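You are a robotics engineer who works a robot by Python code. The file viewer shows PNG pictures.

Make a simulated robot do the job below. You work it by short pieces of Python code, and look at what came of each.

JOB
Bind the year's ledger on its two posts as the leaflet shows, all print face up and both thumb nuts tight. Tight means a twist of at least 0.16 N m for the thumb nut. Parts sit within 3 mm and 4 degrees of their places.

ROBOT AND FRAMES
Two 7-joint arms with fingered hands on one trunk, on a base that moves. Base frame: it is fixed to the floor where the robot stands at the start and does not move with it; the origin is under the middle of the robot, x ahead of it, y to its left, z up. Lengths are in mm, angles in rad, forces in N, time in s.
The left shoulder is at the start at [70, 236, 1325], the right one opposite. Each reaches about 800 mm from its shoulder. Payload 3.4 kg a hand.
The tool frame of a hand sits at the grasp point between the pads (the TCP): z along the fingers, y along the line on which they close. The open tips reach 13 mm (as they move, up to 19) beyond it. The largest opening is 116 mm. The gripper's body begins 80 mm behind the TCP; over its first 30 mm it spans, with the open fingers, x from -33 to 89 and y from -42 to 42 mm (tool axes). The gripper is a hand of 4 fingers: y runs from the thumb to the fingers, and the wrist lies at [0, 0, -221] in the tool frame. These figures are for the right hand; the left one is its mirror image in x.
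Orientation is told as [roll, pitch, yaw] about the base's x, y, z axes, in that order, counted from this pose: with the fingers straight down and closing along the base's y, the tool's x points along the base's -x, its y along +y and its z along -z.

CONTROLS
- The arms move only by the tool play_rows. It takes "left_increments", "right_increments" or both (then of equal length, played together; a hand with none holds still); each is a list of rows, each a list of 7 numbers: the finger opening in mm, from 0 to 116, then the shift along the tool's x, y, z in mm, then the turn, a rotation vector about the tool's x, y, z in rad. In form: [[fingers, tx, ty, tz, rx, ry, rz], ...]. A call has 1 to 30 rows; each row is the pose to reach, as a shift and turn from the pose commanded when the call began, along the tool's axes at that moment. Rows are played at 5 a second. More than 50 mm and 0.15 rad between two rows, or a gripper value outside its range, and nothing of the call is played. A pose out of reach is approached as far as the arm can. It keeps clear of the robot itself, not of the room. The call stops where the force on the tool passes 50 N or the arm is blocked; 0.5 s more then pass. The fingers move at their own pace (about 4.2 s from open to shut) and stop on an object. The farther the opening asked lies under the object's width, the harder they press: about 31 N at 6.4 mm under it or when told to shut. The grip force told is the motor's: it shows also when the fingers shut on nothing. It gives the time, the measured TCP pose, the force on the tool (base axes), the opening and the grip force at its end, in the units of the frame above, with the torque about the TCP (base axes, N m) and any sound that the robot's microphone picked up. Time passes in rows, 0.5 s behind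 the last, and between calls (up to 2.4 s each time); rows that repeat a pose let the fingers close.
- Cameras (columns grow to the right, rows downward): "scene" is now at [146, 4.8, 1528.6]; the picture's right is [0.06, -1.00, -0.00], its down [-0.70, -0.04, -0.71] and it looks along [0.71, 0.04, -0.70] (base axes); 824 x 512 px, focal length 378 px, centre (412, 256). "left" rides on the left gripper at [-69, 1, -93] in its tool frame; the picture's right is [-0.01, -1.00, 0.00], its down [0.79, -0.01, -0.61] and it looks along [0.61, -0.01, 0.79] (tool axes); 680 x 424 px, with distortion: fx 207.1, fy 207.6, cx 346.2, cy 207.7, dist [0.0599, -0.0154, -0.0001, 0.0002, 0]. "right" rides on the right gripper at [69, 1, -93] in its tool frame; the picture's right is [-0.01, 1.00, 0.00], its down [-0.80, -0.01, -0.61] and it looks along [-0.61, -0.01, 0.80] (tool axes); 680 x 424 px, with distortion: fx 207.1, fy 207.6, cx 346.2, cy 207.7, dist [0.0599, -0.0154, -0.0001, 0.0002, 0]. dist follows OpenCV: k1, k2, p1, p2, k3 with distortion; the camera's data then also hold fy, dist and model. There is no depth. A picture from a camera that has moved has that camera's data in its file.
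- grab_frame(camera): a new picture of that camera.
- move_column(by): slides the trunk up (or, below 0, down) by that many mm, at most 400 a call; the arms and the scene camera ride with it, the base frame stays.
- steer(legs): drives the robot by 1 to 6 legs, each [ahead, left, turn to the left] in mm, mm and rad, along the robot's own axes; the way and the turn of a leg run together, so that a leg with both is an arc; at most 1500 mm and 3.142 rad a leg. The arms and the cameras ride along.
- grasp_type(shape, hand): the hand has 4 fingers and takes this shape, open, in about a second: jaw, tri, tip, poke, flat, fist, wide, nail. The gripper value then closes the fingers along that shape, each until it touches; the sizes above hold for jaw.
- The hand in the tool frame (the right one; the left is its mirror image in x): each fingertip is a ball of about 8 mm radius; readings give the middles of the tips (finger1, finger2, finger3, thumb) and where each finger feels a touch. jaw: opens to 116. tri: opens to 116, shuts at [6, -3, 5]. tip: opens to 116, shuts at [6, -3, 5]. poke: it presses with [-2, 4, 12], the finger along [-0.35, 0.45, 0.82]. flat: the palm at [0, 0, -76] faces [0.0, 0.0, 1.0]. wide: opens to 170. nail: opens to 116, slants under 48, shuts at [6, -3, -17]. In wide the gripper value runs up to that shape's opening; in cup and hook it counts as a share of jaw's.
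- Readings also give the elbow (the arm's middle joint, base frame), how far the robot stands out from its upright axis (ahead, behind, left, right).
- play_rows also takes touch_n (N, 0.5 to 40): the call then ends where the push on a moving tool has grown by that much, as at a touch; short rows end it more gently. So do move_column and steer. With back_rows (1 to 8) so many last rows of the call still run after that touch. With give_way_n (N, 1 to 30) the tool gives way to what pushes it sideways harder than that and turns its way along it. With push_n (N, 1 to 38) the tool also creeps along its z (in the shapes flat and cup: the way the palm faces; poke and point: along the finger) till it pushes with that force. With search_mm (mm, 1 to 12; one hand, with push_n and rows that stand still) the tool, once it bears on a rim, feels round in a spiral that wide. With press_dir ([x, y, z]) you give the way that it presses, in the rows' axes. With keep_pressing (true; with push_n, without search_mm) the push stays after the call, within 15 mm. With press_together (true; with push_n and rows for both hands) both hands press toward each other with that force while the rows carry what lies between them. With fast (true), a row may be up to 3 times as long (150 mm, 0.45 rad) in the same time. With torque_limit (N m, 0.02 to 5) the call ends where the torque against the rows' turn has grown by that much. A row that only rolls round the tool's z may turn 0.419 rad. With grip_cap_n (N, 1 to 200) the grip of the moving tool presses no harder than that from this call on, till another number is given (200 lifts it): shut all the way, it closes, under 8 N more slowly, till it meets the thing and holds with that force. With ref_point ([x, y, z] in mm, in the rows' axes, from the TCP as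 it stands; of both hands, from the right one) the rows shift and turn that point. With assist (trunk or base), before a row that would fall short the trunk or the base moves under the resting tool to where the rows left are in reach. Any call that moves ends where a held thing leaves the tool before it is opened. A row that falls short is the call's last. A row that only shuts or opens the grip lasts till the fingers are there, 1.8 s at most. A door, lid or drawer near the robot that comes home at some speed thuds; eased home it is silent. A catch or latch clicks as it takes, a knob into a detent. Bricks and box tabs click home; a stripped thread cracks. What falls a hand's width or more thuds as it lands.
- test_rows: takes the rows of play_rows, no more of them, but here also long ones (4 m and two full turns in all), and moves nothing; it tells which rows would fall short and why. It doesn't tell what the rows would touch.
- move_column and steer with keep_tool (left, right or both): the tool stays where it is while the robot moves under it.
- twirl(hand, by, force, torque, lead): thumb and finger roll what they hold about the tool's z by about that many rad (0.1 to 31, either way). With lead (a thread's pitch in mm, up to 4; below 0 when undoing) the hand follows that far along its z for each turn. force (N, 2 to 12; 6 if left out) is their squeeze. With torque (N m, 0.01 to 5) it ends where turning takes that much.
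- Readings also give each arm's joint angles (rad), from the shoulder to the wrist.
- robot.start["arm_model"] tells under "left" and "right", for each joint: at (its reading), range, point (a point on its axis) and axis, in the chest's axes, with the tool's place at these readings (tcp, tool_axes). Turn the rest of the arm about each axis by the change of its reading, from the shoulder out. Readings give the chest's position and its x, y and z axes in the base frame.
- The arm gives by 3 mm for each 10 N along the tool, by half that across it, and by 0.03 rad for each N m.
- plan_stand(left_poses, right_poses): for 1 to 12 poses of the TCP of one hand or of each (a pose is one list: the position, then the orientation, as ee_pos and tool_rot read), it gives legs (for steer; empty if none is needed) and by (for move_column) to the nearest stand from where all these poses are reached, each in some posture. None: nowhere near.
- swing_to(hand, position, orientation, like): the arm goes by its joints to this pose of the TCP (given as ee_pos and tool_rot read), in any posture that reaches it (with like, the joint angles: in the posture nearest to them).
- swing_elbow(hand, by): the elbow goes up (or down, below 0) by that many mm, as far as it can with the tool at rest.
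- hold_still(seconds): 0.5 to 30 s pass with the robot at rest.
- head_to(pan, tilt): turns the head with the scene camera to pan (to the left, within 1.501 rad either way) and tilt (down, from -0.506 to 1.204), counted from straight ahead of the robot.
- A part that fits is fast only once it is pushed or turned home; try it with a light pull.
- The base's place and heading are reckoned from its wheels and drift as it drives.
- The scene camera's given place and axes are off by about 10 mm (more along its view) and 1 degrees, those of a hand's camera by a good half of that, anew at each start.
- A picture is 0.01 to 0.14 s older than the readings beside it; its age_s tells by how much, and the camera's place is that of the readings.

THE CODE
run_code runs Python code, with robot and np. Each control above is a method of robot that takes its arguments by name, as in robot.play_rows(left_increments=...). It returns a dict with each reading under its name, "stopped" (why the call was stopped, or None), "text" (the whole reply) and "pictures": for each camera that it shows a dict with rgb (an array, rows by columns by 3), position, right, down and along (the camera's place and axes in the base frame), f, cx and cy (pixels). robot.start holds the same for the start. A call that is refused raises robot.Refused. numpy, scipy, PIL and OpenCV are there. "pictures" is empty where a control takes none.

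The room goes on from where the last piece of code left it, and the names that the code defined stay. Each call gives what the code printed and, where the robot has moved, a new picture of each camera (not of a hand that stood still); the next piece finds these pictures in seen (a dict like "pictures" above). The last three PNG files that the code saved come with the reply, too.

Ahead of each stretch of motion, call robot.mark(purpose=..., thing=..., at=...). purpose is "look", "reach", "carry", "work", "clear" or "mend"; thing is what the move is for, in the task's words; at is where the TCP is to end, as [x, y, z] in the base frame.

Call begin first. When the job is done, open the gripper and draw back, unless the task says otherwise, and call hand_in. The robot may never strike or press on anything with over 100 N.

Request:
begin()

```text
The code runs in /workdir/runs/start0.
time: 0.0
left_ee_pos: [383.3, 150.3, 1219.6]
left_tool_rot: [0.002, 0.0, 0.0]
left_ft_force: [-0.8, 0.0, -0.5]
left_wrist_torque: [0.05, -0.02, 0.03]
left_width: 115.9
left_grip_force: 0.1
left_shape: jaw
left_fingertips: [[-18.9, 65.9, 5.0], [19.1, 66.0, 5.2], [19.2, -66.0, 5.4], [-18.9, -65.6, 4.3]]
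left_joint angles: [1.525, 0.801, -1.127, 2.082, -1.393, 1.941, -0.264]
left_elbow: [276.8, 413.1, 1327.2]
right_ee_pos: [411.9, -235.9, 1211.5]
right_tool_rot: [0.002, -0.002, -0.002]
right_ft_force: [-0.7, -0.5, 0.3]
right_wrist_torque: [0.01, 0.0, 0.0]
right_width: 116.0
right_grip_force: 0.0
right_shape: jaw
right_fingertips: [[19.9, 66.6, 5.0], [-18.6, 65.9, 5.2], [-18.9, -65.5, 5.4], [18.8, -66.5, 4.4]]
right_joint angles: [-0.447, 2.318, 0.609, 2.025, -0.955, 1.319, 2.337]
right_elbow: [176.4, -425.3, 1492.8]
trunk travel left (down, up): [-831.0, 109.0]
robot x, y, heading: [2.5, -3.1, 0.005]
stands out: [478.0, 263.0, 485.0, 503.0]
chest position: [3.6, -0.7, 1324.7]
chest axes: [[1.0, 0.0, -0.0024], [0.0, 1.0, 0.0002], [0.0024, -0.0002, 1.0]]
head pan, tilt: [0.056, 0.778]
at 0 s; pictures: scene, right, left
```

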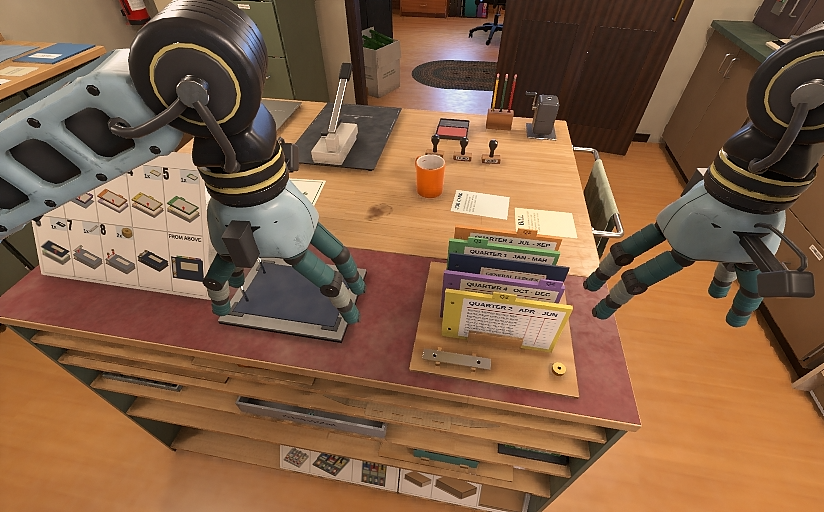

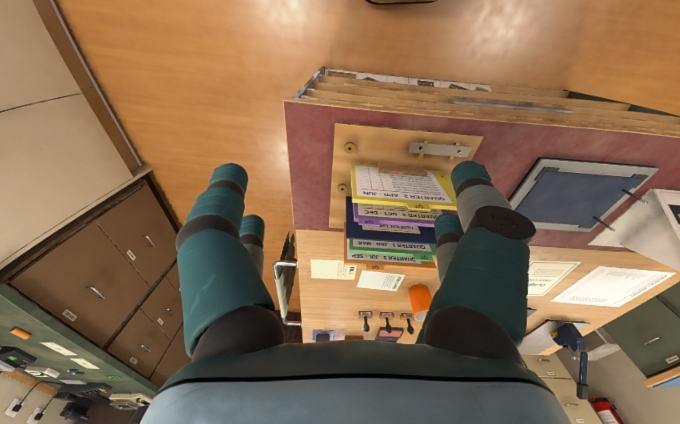

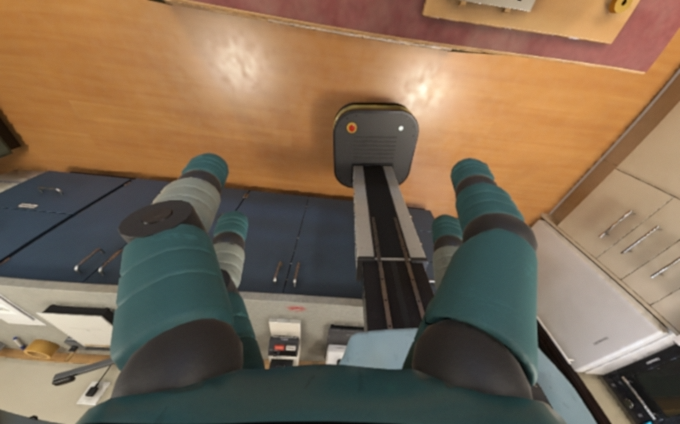

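```python
from PIL import Image
import cv2, json
s=robot.start
print(s.keys())
for k,v in s['pictures'].items():
    print(k,{a:b for a,b in v.items() if a!='rgb'})
print(s['arm_model'])
def crop(p,box,sc,name):
    im=Image.fromarray(p['rgb']).crop(box)
    im=im.resize((int(im.width*sc),int(im.height*sc)),Image.LANCZOS); im.save(name)
P=s['pictures']['scene']
crop(P,(20,140,240,310),6,'a.png')
crop(P,(400,210,600,410),6,'b.png')
crop(P,(190,230,390,360),6,'c.png')
```

```text
dict_keys(['stopped', 'text', 'time', 'left_ee_pos', 'left_tool_rot', 'left_ft_force', 'left_wrist_torque', 'left_width', 'left_grip_force', 'left_shape', 'left_fingertips', 'left_joint angles', 'left_elbow', 'right_ee_pos', 'right_tool_rot', 'right_ft_force', 'right_wrist_torque', 'right_width', 'right_grip_force', 'right_shape', 'right_fingertips', 'right_joint angles', 'right_elbow', 'trunk travel left (down, up)', 'robot x, y, heading', 'stands out', 'chest position', 'chest axes', 'head pan, tilt', 'pictures', 'arm_model'])
scene {'position': array([ 146. ,    4.8, 1528.6]), 'right': array([ 5.510e-02, -9.985e-01, -3.000e-04]), 'down': array([-0.7027, -0.0385, -0.7104]), 'along': array([ 0.7093,  0.0394, -0.7038]), 'f': 377.6, 'cx': 412.0, 'cy': 256.0, 'age_s': 0.035}
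right {'position': array([ 342.3, -236.9, 1304.8]), 'right': array([1.110e-02, 9.999e-01, 7.000e-04]), 'down': array([ 0.795 , -0.0093,  0.6066]), 'along': array([ 0.6065, -0.0061, -0.795 ]), 'f': 207.1, 'cx': 346.2, 'cy': 207.7, 'fy': 207.6, 'dist': array([ 0.0599, -0.0154, -0.0001,  0.0002,  0.    ]), 'model': 'radial', 'age_s': 0.023}
left {'position': array([ 451.8,  149.5, 1312.2]), 'right': array([ 9.9e-03, -1.0e+00,  3.0e-04]), 'down': array([-0.795 , -0.0077,  0.6065]), 'along': array([-0.6065, -0.0063, -0.795 ]), 'f': 207.1, 'cx': 346.2, 'cy': 207.7, 'fy': 207.6, 'dist': array([ 0.0599, -0.0154, -0.0001,  0.0002,  0.    ]), 'model': 'radial', 'age_s': 0.036}
{'left': {'at': [1.52455, 0.80093, -1.12836, 2.08218, -1.39312, 1.94116, -0.26389], 'range': [[-1.15192, 2.96706], [-0.40143, 2.56563], [-2.56563, 2.56563], [0.03491, 2.51327], [-2.86234, 2.86234], [-2.00713, 2.00713], [-3.00197, 3.00197]], 'point': [[66.8, 169.5, 0.2], [66.8, 236.4, 0.2], [123.8, 295.3, -2.3], [276.1, 414.7, 3.3], [326.3, 336.4, 43.4], [376.1, 150.7, 118.4], [376.3, 150.7, 63.4]], 'axis': [[0.0, -1.0, 0.0002], [0.0438, 0.0002, 0.999], [-0.6954, -0.718, 0.0306], [0.2676, -0.2983, -0.9162], [-0.2413, 0.8998, -0.3634], [0.9654, 0.2606, 0.0042], [-0.0044, 0.0004, 1.0]], 'slides': [False, False, False, False, False, False, False], 'tcp': [377.1, 150.6, -103.0], 'tool_axes': [[-1.0, 0.0002, -0.0044], [0.0002, 1.0, -0.0004], [0.0044, -0.0004, -1.0]]}, 'right': {'at': [-0.44663, 2.31762, 0.6086, 2.02388, -0.95487, 1.31877, 2.33769], 'range': [[-1.15192, 2.96706], [-0.40143, 2.56563], [-2.56563, 2.56563], [0.03491, 2.51327], [-2.86234, 2.86234], [-2.00713, 2.00713], [-3.00197, 3.00197]], 'point': [[66.8, -168.9, 0.3], [66.8, -235.8, 0.3], [90.7, -296.0, 50.6], [173.0, -425.3, 168.9], [260.1, -374.3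, 161.2], [404.7, -235.9, 110.6], [405.0, -235.9, 55.6]], 'axis': [[0.0, -1.0, 0.0002], [-0.9029, 0.0001, 0.4298], [0.292, -0.7337, 0.6135], [-0.2575, 0.5575, 0.7892], [0.7004, 0.6704, -0.245], [-0.6921, 0.7218, -0.0036], [0.0058, 0.0006, -1.0]], 'slides': [False, False, False, False, False, False, False], 'tcp': [406.0, -235.8, -110.8], 'tool_axes': [[-1.0, 0.0025, -0.0058], [0.0025, 1.0, 0.0006], [0.0058, 0.0006, -1.0]]}}
at 0 s; pictures: a.png, b.png, c.png
```

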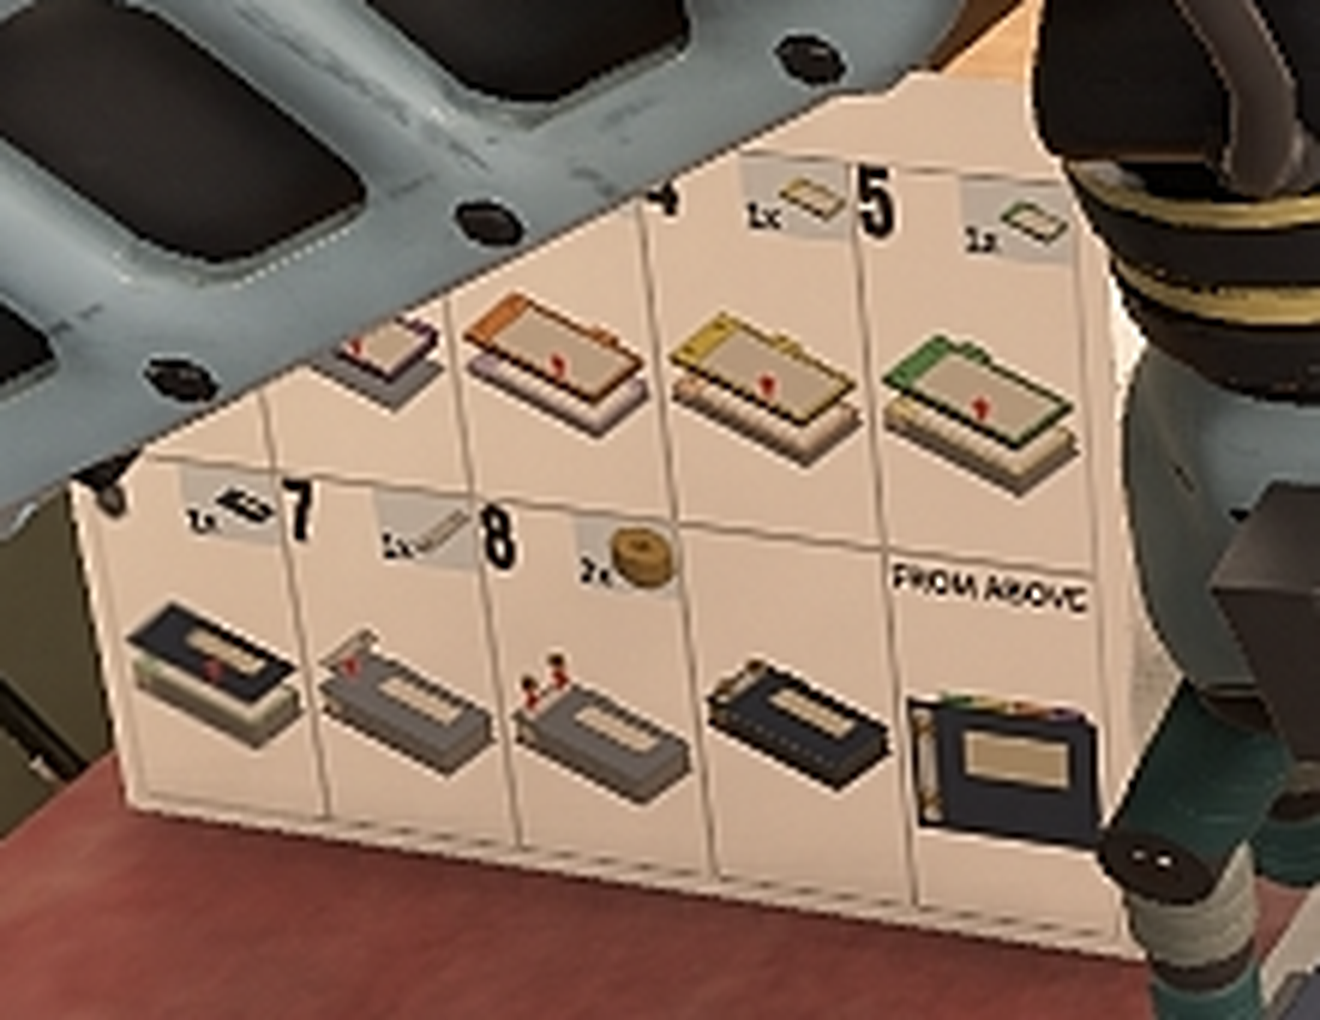

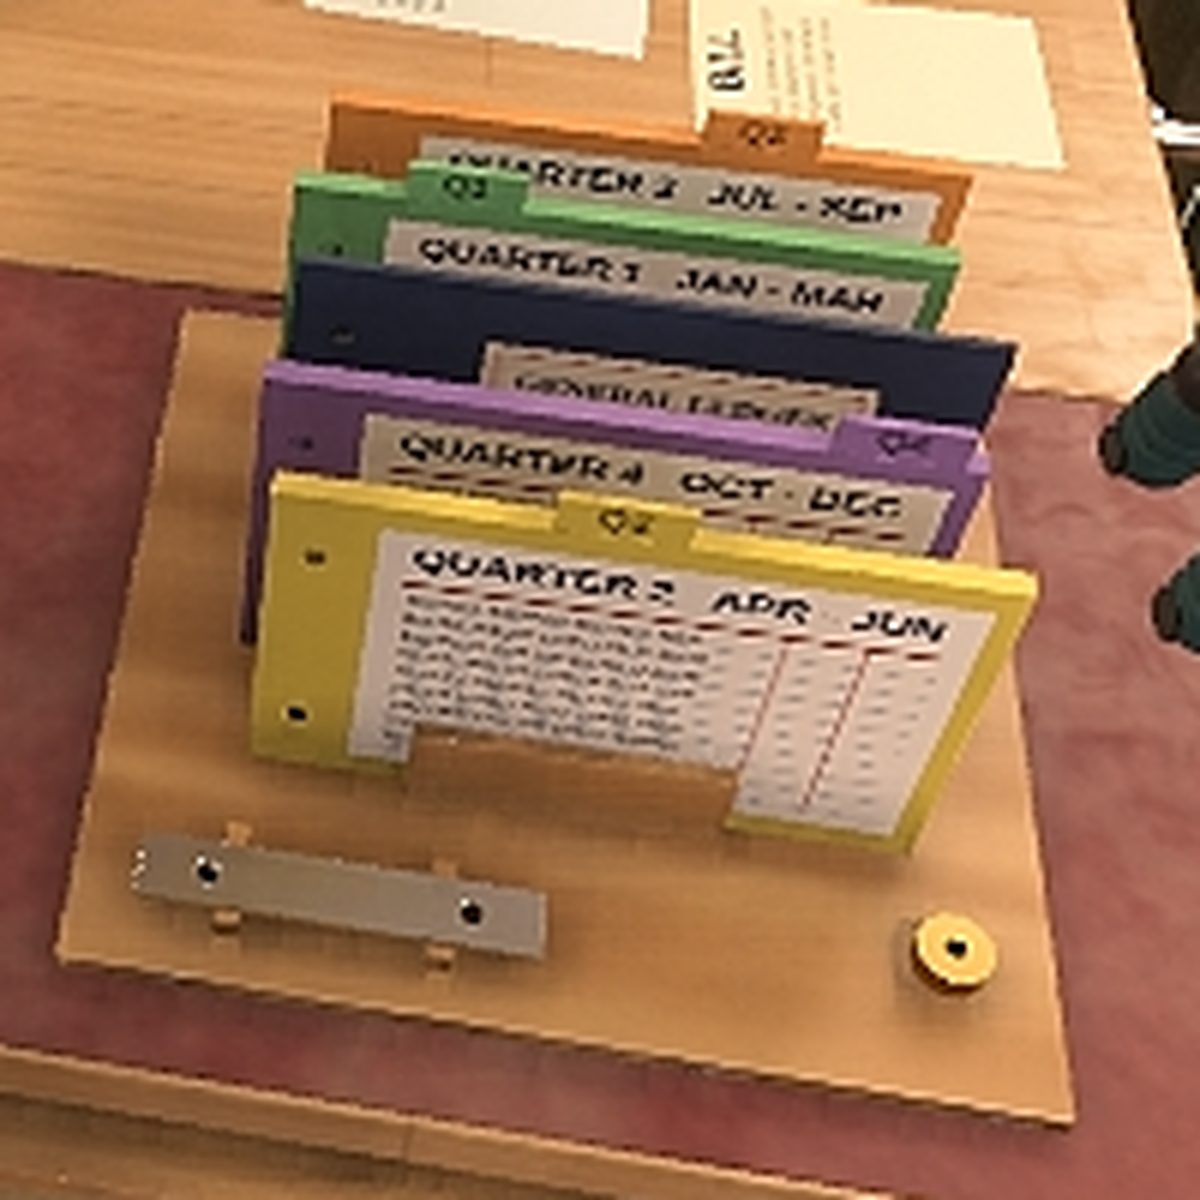

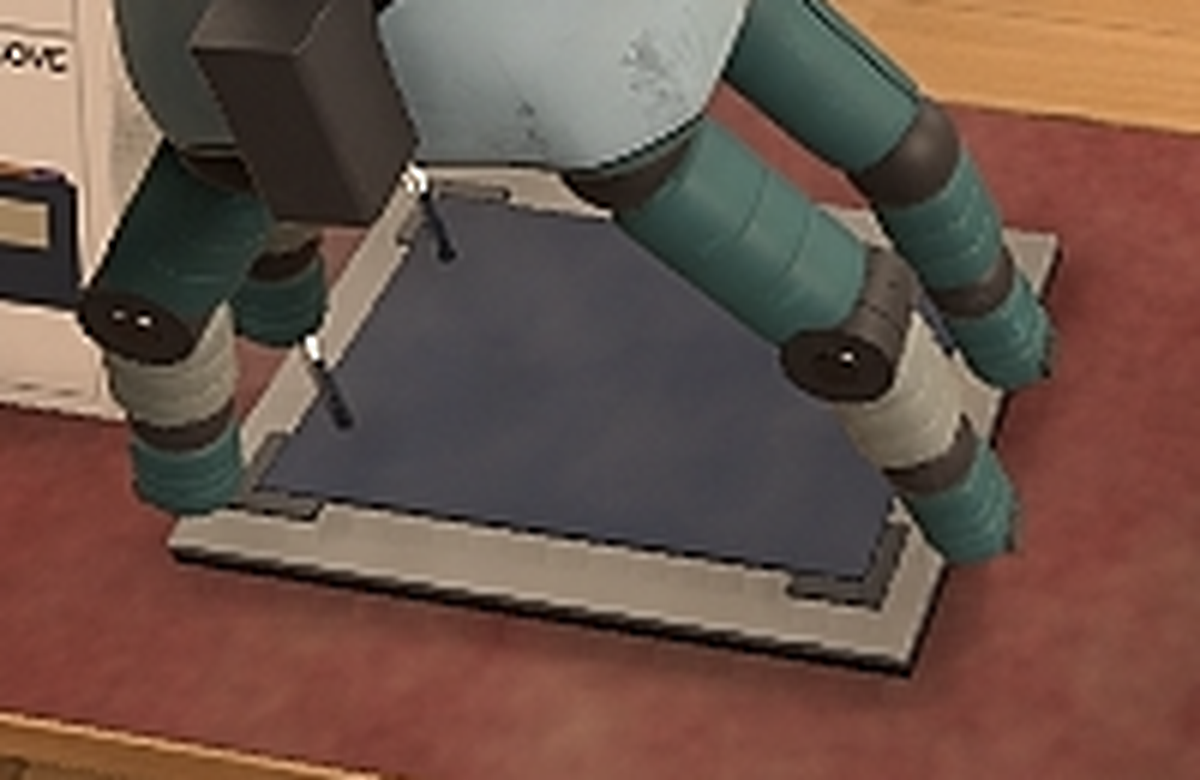

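```python
R0=s['pictures']['right']
crop(R0,(300,100,500,290),6,'a.png')
crop(R0,(490,130,680,270),6,'b.png')
crop(s['pictures']['left'],(400,0,680,80),5,'c.png')
```

```text
at 0 s; pictures: a.png, b.png, c.png
```

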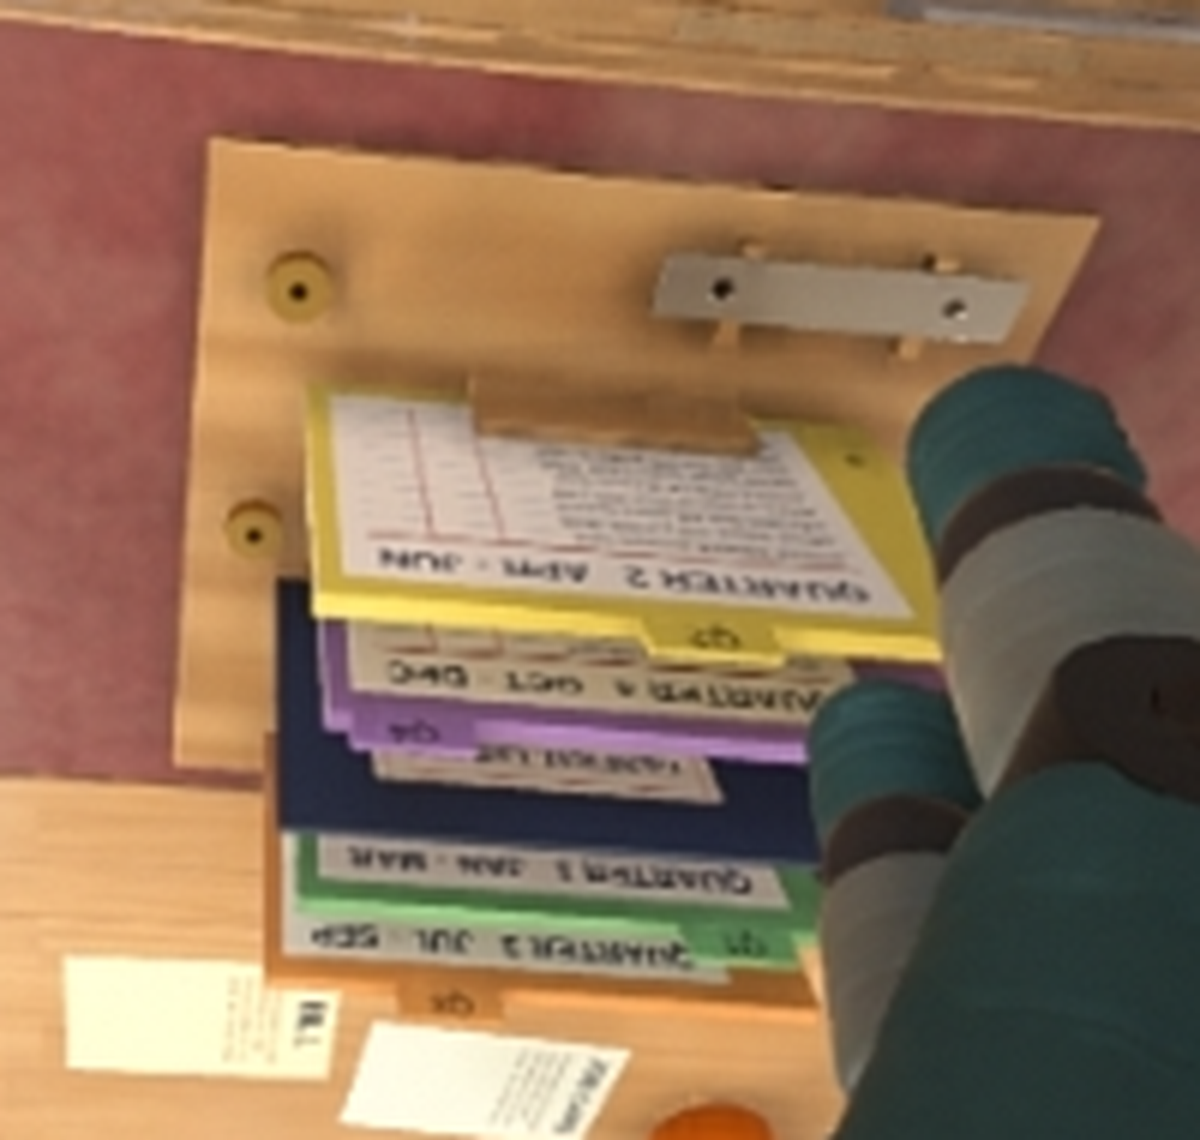

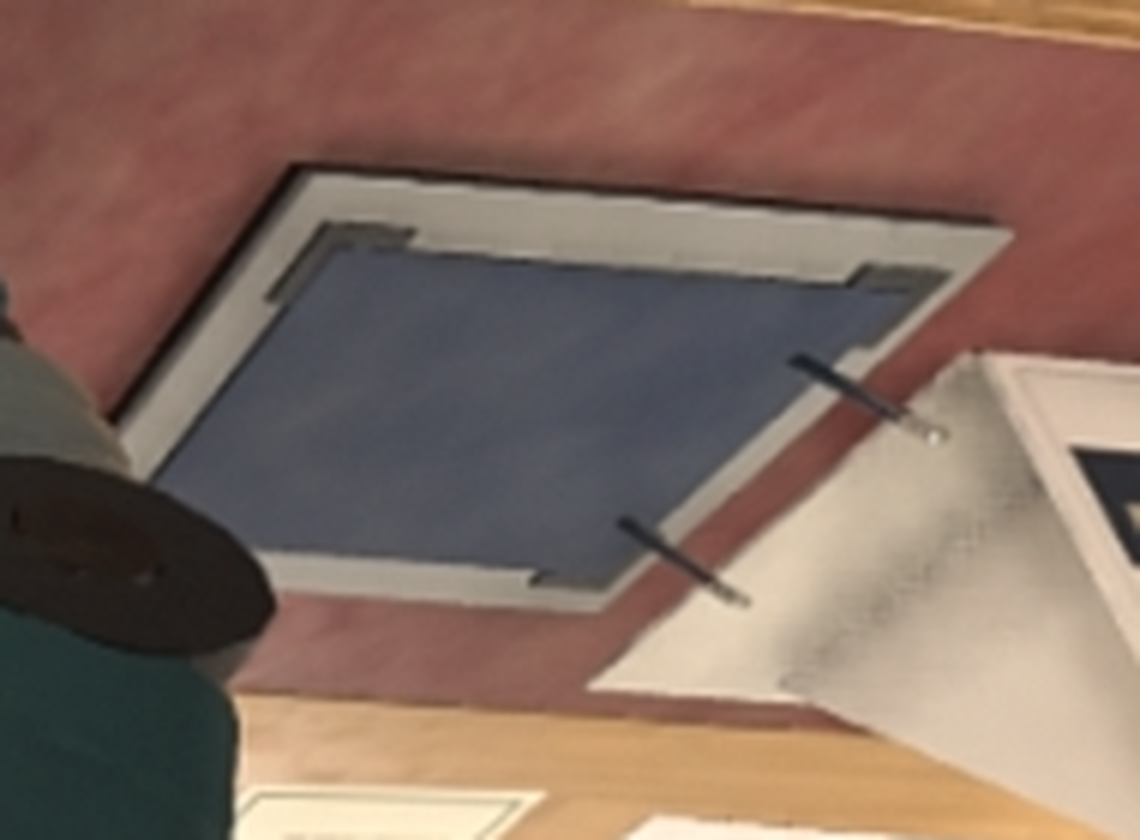

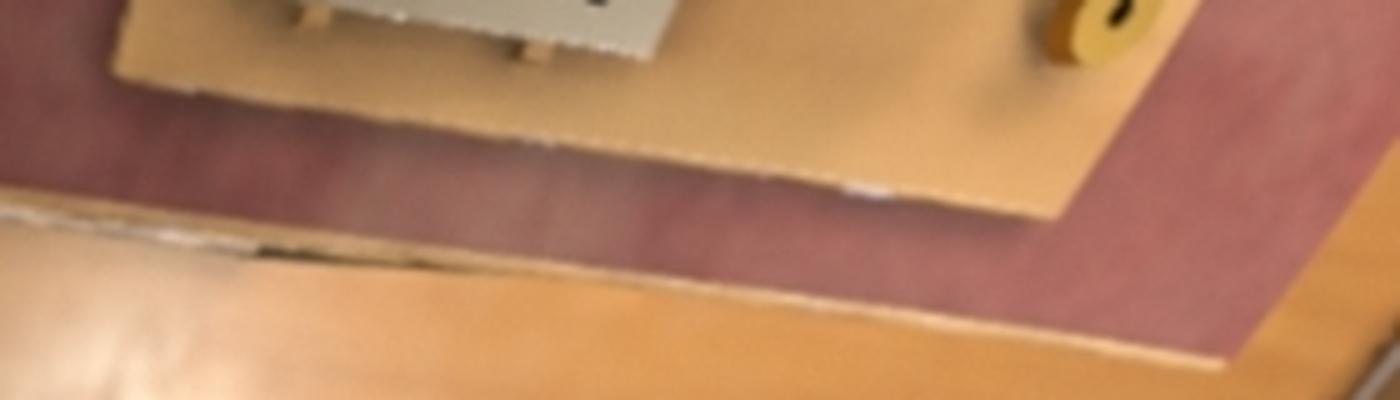

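```python
from scipy.spatial.transform import Rotation as Rot
from scipy.optimize import least_squares
np.set_printoptions(precision=2,suppress=True,linewidth=150)
def Kd(p):
    K=np.array([[p['f'],0,p['cx']],[0,p.get('fy',p['f']),p['cy']],[0,0,1.]]); return K,np.array(p.get('dist',np.zeros(5)),float)
def camR(p):
    M=np.array([p['right'],p['down'],p['along']],float).T
    U,_,Vt=np.linalg.svd(M); return U@Vt
def ray(p,uv):
    K,d=Kd(p)
    n=cv2.undistortPointsIter(np.array([[uv]],float),K,d,None,None,(cv2.TERM_CRITERIA_COUNT|cv2.TERM_CRITERIA_EPS,100,1e-10))[0,0]
    v=camR(p)@np.array([n[0],n[1],1]); return np.array(p['position'],float),v/np.linalg.norm(v)
def proj(p,X):
    K,d=Kd(p); X=np.atleast_2d(np.array(X,float))
    c=(X-p['position'])@camR(p)
    return cv2.projectPoints(c,np.zeros(3),np.zeros(3),K,d)[0][:,0]
def tri(*obs):
    A=np.zeros((3,3));b=np.zeros(3);rs=[ray(p,uv) for p,uv in obs]
    for o,v in rs:
        M=np.eye(3)-np.outer(v,v);A+=M;b+=M@o
    X=np.linalg.solve(A,b)
    return X,max(np.linalg.norm(np.cross(X-o,v)) for o,v in rs)
def onz(p,uv,z):
    o,v=ray(p,uv); return o+v*(z-o[2])/v[2]
def cu(box,sc,x,y): return (box[0]+x/sc,box[1]+y/sc)
Sb=lambda x,y:cu((400,210),6,x,y); Sc=lambda x,y:cu((190,230),6,x,y)
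Ra=lambda x,y:cu((300,100),6,x,y); Rb=lambda x,y:cu((490,130),6,x,y)
pairs={'boardFL':(Sb(57,957),Ra(1100,217)),'boardFR':(Sb(1075,1118),Ra(210,140)),
'nut':(Sb(957,947),Ra(298,291)),'barL':(Sb(207,872),Ra(955,308)),'barR':(Sb(471,912),Ra(722,288)),
'yTR':(Sb(1035,592),Ra(314,594)),'yBR':(Sb(908,853),Ra(305,383)),'yhole':(Sb(296,713),Ra(853,460)),
'navyTR':(Sb(1018,345),Ra(279,828)),'oTR':(Sb(972,178),Ra(266,982)),'gTR':(Sb(960,250),Ra(296,912)),
'post1b':(Sc(346,425),Rb(795,360)),'post1t':(Sc(311,340),Rb(942,438)),'post2b':(Sc(448,258),Rb(622,521)),'post2t':(Sc(413,172),Rb(746,602)),
'baseFR':(Sc(910,660),Rb(308,172)),'baseFL':(Sc(167,545),Rb(1014,233)),'blueFR':(Sc(866,579),Rb(340,245)),'blueFL':(Sc(258,487),Rb(912,293))}
for k,(a,b) in pairs.items(): print(k,*tri((P,a),(R0,b)))
```

```text
boardFL [487.31  27.89 894.79] 2.3596175313212924
boardFR [ 447.78 -258.92  914.52] 2.0928681105241145
nut [ 489.23 -232.13  929.79] 0.84635018841867
barL [509.87 -16.69 910.41] 2.1417308238686275
barR [498.4  -95.42 915.83] 1.4037223230547475
yTR [ 524.58 -229.13 1046.96] 1.6781714332834319
yBR [ 526.65 -229.33  917.19] 0.1348428331654441
yhole [555.68 -43.21 928.91] 2.861612111126457
navyTR [ 601.63 -239.3  1057.3 ] 4.403147304632279
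oTR [ 680.27 -245.04 1050.11] 4.778260717437616
gTR [ 647.86 -234.84 1049.18] 5.073409146508121
post1b [619.44 377.49 897.45] 6.911270777160104
post1t [616.44 372.43 948.7 ] 5.7656339673646
post2b [697.   367.04 899.06] 7.878462901947803
post2t [694.48 365.31 948.37] 7.147717951302783
baseFR [539.24 162.56 895.23] 4.867390128790277
baseFL [570.91 423.18 890.96] 6.567628762334168
blueFR [563.58 180.79 903.09] 5.287941038017714
blueFL [591.78 398.11 896.81] 6.931220677979494
at 0 s; pictures: none, as the robot has not moved
```

```python
AM=s['arm_model']
R00=np.diag([-1.,1,-1])
def rpy2R(r): return Rot.from_euler('xyz',r).as_matrix()@R00
def R2rpy(R): return Rot.from_matrix(R@R00.T).as_euler('xyz')
def fk(h,q,pts=False):
    m=AM[h];R=np.eye(3);t=np.zeros(3);PP=[]
    for i in range(7):
        a=np.array(m['axis'][i]);a=a/np.linalg.norm(a);p=np.array(m['point'][i])
        PP.append(R@p+t)
        Ri=Rot.from_rotvec(a*(q[i]-m['at'][i])).as_matrix()
        t=R@(p-Ri@p)+t;R=R@Ri
    out=(R@np.array(m['tcp'])+t,R@np.array(m['tool_axes']).T)
    return out+(np.array(PP),) if pts else out
def ik(h,p,R,q0,wq=0.02):
    lo,hi=np.array(AM[h]['range']).T
    def f(q):
        a,b=fk(h,q); return np.r_[(a-p)/100,Rot.from_matrix(b@R.T).as_rotvec()*2,wq*(q-q0)]
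    r=least_squares(f,np.clip(q0,lo+1e-3,hi-1e-3),bounds=(lo,hi))
    return r.x,np.linalg.norm(r.fun[:6])*100,np.min(np.r_[r.x-lo,hi-r.x])
rng=np.random.default_rng(0)
def survey(h,p,R,n=25):
    lo,hi=np.array(AM[h]['range']).T;out=[]
    for i in range(n):
        q,e,m=ik(h,np.array(p,float),R,rng.uniform(lo,hi),0.002)
        if e<1: out.append((m,q,fk(h,q,True)[2][3]))
    out.sort(key=lambda x:-x[0])
    for m,q,e in out[:5]: print('  ',round(m,2),q,e)
def axes(x,z):
    x=np.array(x,float);z=np.array(z,float);z/=np.linalg.norm(z);x-=z*(x@z);x/=np.linalg.norm(x);return np.array([x,np.cross(z,x),z]).T
# chest frame, robot squared to the counter at w=150,u=60, shoulder z 1325
for nm,h,p,R in [('L hand-over','left',[480,80,-230],axes([0,-1,0],[1,0,0])),('L place','left',[455,325,-410],axes([0,-1,0],[0,0,-1])),
   ('R far, cam right','right',[560,-180,-290],axes([0,-1,0],[0,0,-1])),('R far cam left','right',[560,-180,-290],axes([0,1,0],[0,0,-1])),
   ('R hand-over cam right','right',[480,-20,-180],axes([0,-1,0],[0,0,-1]))]:
    print(nm);survey(h,p,R)
for uv in [(0,319),(640,427),(300,369)]: print(onz(P,uv,895))
for uv in [(42,274),(205,300),(173,152)]: print(onz(P,uv,895))
```

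```text
L hand-over
   0.41 [ 0.78  0.64 -1.66  2.1  -0.84 -1.55 -1.44] [ 231.8   377.38 -168.65]
   0.41 [-0.15  0.29 -0.75  2.1  -1.26 -0.83 -1.87] [  47.61  296.83 -267.37]
   0.41 [-0.09  0.36 -0.81  2.1  -1.22 -0.91 -1.83] [  64.24  312.37 -264.07]
   0.41 [-0.29  0.12 -0.61  2.1  -1.34 -0.64 -1.95] [  10.86  253.43 -268.49]
   0.41 [-0.01  0.42 -0.89  2.1   1.96  0.99  1.35] [  83.87  328.1  -258.48]
L place
   0.82 [ 1.11  1.06 -1.57  1.62 -1.82  1.19  0.6 ] [209.5  460.88 -69.48]
   0.77 [ 1.29  1.05 -1.8   1.62 -1.75  1.11  0.62] [219.29 459.65 -49.91]
   0.37 [ 0.35  0.74 -0.45  1.62 -2.33  1.63  0.36] [ 162.87  412.13 -188.22]
   0.29 [ 1.64  0.96 -2.27  1.62 -1.56  0.93  0.64] [243.38 447.07  -6.28]
   0.23 [ 0.25  0.5  -0.17  1.62 -2.61  1.78  0.17] [ 155.01  362.71 -227.57]
R far, cam right
   0.57 [ 1.54  0.54 -1.75  1.26  1.61 -1.38 -2.43] [ 315.34 -352.89  -11.69]
   0.48 [ 1.74  0.48 -2.09  1.26 -1.27  1.21  0.68] [ 319.7  -339.7    29.88]
   0.43 [ 1.77  0.47 -2.13  1.26 -1.24  1.19  0.67] [ 320.15 -336.82   35.45]
   0.42 [ 1.27  0.53 -1.31  1.25 -1.85  1.59  0.69] [ 307.47 -350.8   -66.61]
   0.24 [ 1.05  0.44 -0.94  1.25 -2.14  1.76  0.61] [ 299.09 -331.83 -111.25]
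R far cam left
   0.57 [ 1.6   0.53 -1.86  1.26 -1.46  1.33 -2.43] [ 316.91 -350.13    1.33]
   0.56 [ 1.64  0.52 -1.92  1.26 -1.41  1.3  -2.44] [ 317.76 -347.89    9.25]
   0.53 [ 1.42  0.55 -1.55  1.26  1.47 -1.47  0.71] [ 312.12 -354.57  -36.29]
   0.41 [ 1.78  0.46 -2.15  1.25 -1.22  1.18 -2.47] [ 320.35 -335.48   37.79]
   0.05 [ 1.95  0.3  -2.51  1.25 -0.85  1.   -2.59] [ 322.17 -300.88   78.9 ]
R hand-over cam right
   0.48 [ 1.77  0.29 -1.7   1.46  1.77 -1.52 -1.98] [ 332.42 -286.72   50.14]
   0.22 [ 2.25  0.05 -2.34  1.46 -0.71  1.11  0.91] [ 292.23 -230.16  157.71]
   0.08 [ 1.32  0.22 -1.12  1.46 -1.87  1.92  1.14] [ 334.03 -269.68  -55.05]
   0.03 [ 1.26  0.19 -1.05  1.46  1.19 -1.98 -2.03] [ 331.72 -262.81  -68.35]
   0.0 [ 1.23  0.17 -1.    1.46  1.14 -2.01 -2.04] [ 330.03 -258.1   -76.11]
[556.06 870.   895.  ]
[ 408.12 -354.08  895.  ]
[479.77 228.85 895.  ]
[680.36 877.81 895.  ]
[627.19 473.93 895.  ]
[1228.79  855.54  895.  ]
at 0 s; pictures: none, as the robot has not moved
```

```python
LOG=[]   # pictures with the readings beside them
def keep(name,r,cams=('scene','left','right')):
    d={'name':name,'r':{k:v for k,v in r.items() if k not in('pictures','text','arm_model')}}
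    for c in cams:
        d[c]=robot.grab_frame(camera=c)['pictures'][c]
    LOG.append(d);return d
LOG.append({'name':'start','r':s,**s['pictures']})
robot.mark(purpose='reach',thing='ledger sections in the rack',at=[543,-192,1211])
r=robot.steer(legs=[[155,101,-0.12]])
print(r['text'])
d1=keep('stand',r)
```

```text
time: 2.5
left_ee_pos: [559.4, 193.3, 1219.0]
left_tool_rot: [0.0, 0.002, -0.122]
left_ft_force: [0.3, -0.2, -0.1]
left_wrist_torque: [-0.02, -0.03, 0.01]
left_width: 115.9
left_grip_force: 0.1
left_shape: jaw
left_fingertips: [[-18.9, 65.9, 5.0], [19.1, 66.0, 5.2], [19.2, -66.0, 5.4], [-18.9, -65.6, 4.3]]
left_joint angles: [1.525, 0.799, -1.129, 2.079, -1.393, 1.941, -0.265]
left_elbow: [484.4, 468.8, 1328.3]
right_ee_pos: [541.0, -192.7, 1210.8]
right_tool_rot: [0.001, 0.0, -0.122]
right_ft_force: [0.2, 0.5, 0.6]
right_wrist_torque: [-0.02, 0.0, -0.05]
right_width: 116.0
right_grip_force: 0.1
right_shape: jaw
right_fingertips: [[19.9, 66.6, 5.0], [-18.6, 65.9, 5.2], [-18.9, -65.5, 5.4], [18.8, -66.5, 4.4]]
right_joint angles: [-0.449, 2.32, 0.609, 2.021, -0.953, 1.319, 2.337]
right_elbow: [285.4, -351.9, 1490.7]
trunk travel left (down, up): [-831.0, 109.0]
robot x, y, heading: [159.7, 87.6, -0.119]
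stands out: [479.0, 263.0, 484.0, 503.0]
chest position: [162.7, 91.1, 1324.5]
chest axes: [[0.9928, -0.1199, -0.002], [0.1199, 0.9928, 0.0005], [0.002, -0.0007, 1.0]]
head pan, tilt: [0.056, 0.778]
at 3 s; pictures: scene, right, left
```

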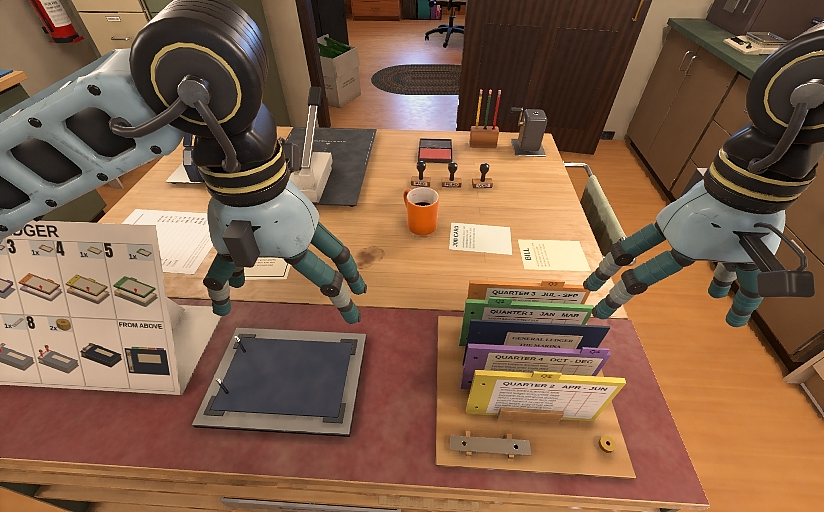

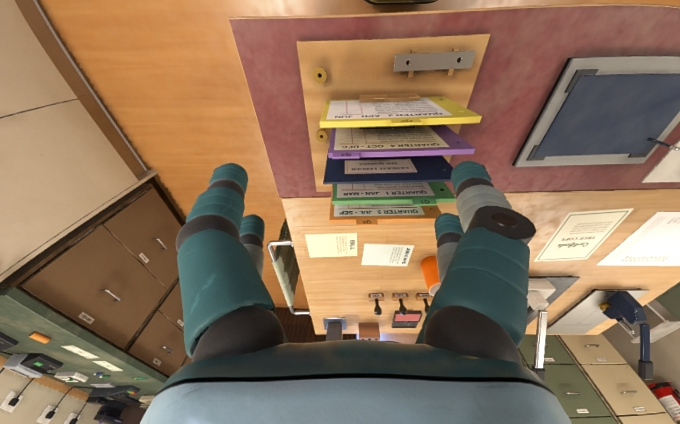

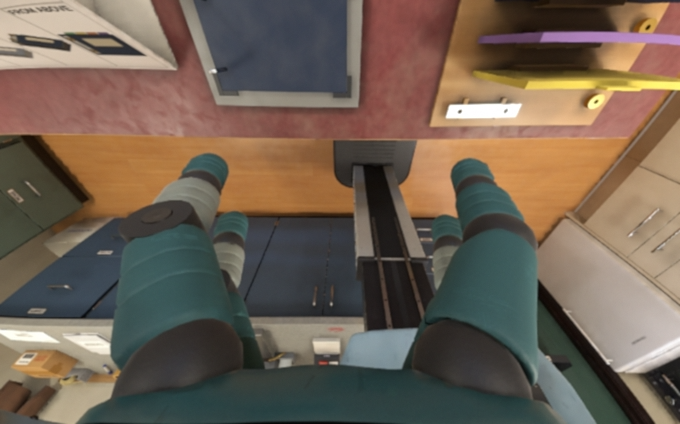

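```python
robot.mark(purpose='look',thing='leaflet',at=[541,-193,1211])
r=robot.head_to(pan=0.38,tilt=0.98)
d2=keep('head',r)
crop(d2['scene'],(60,90,330,310),5,'a.png')
```

```text
at 4 s; pictures: scene, a.png
```

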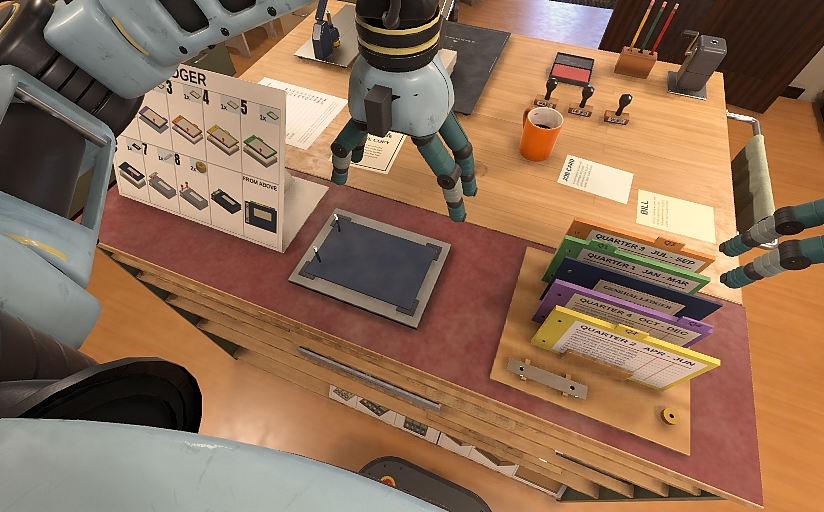

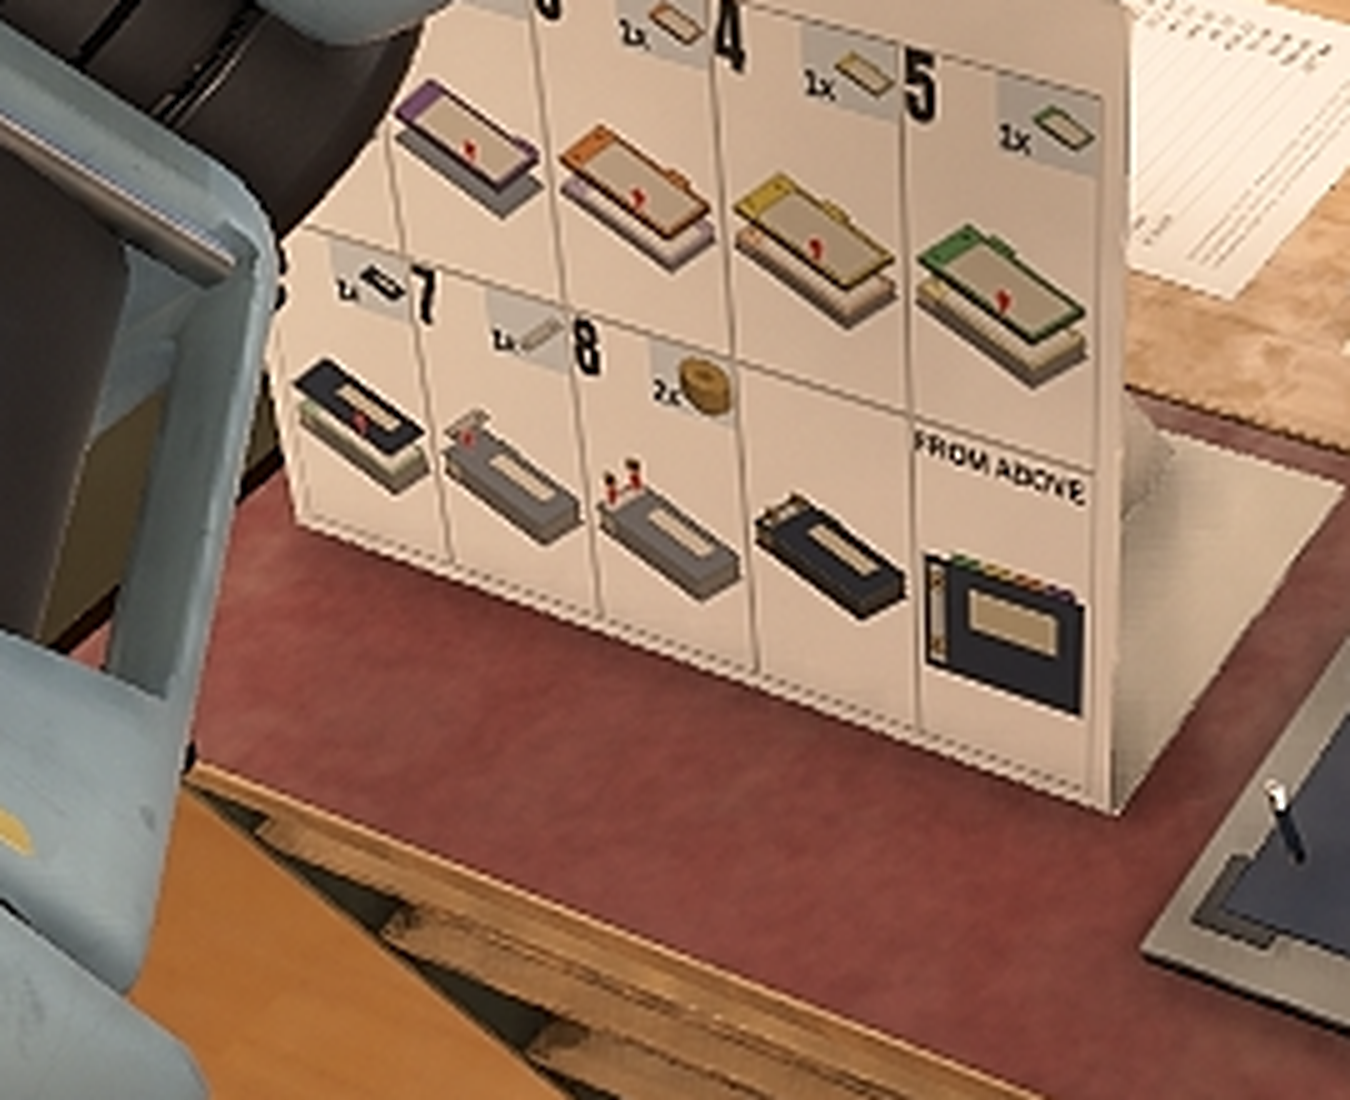

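```python
crop(d1['scene'],(430,270,640,480),6,'a.png')
crop(d1['scene'],(185,315,375,445),7,'b.png')
crop(d1['right'],(290,25,500,235),6,'c.png')
```

```text
at 4 s; pictures: a.png, b.png, c.png
```

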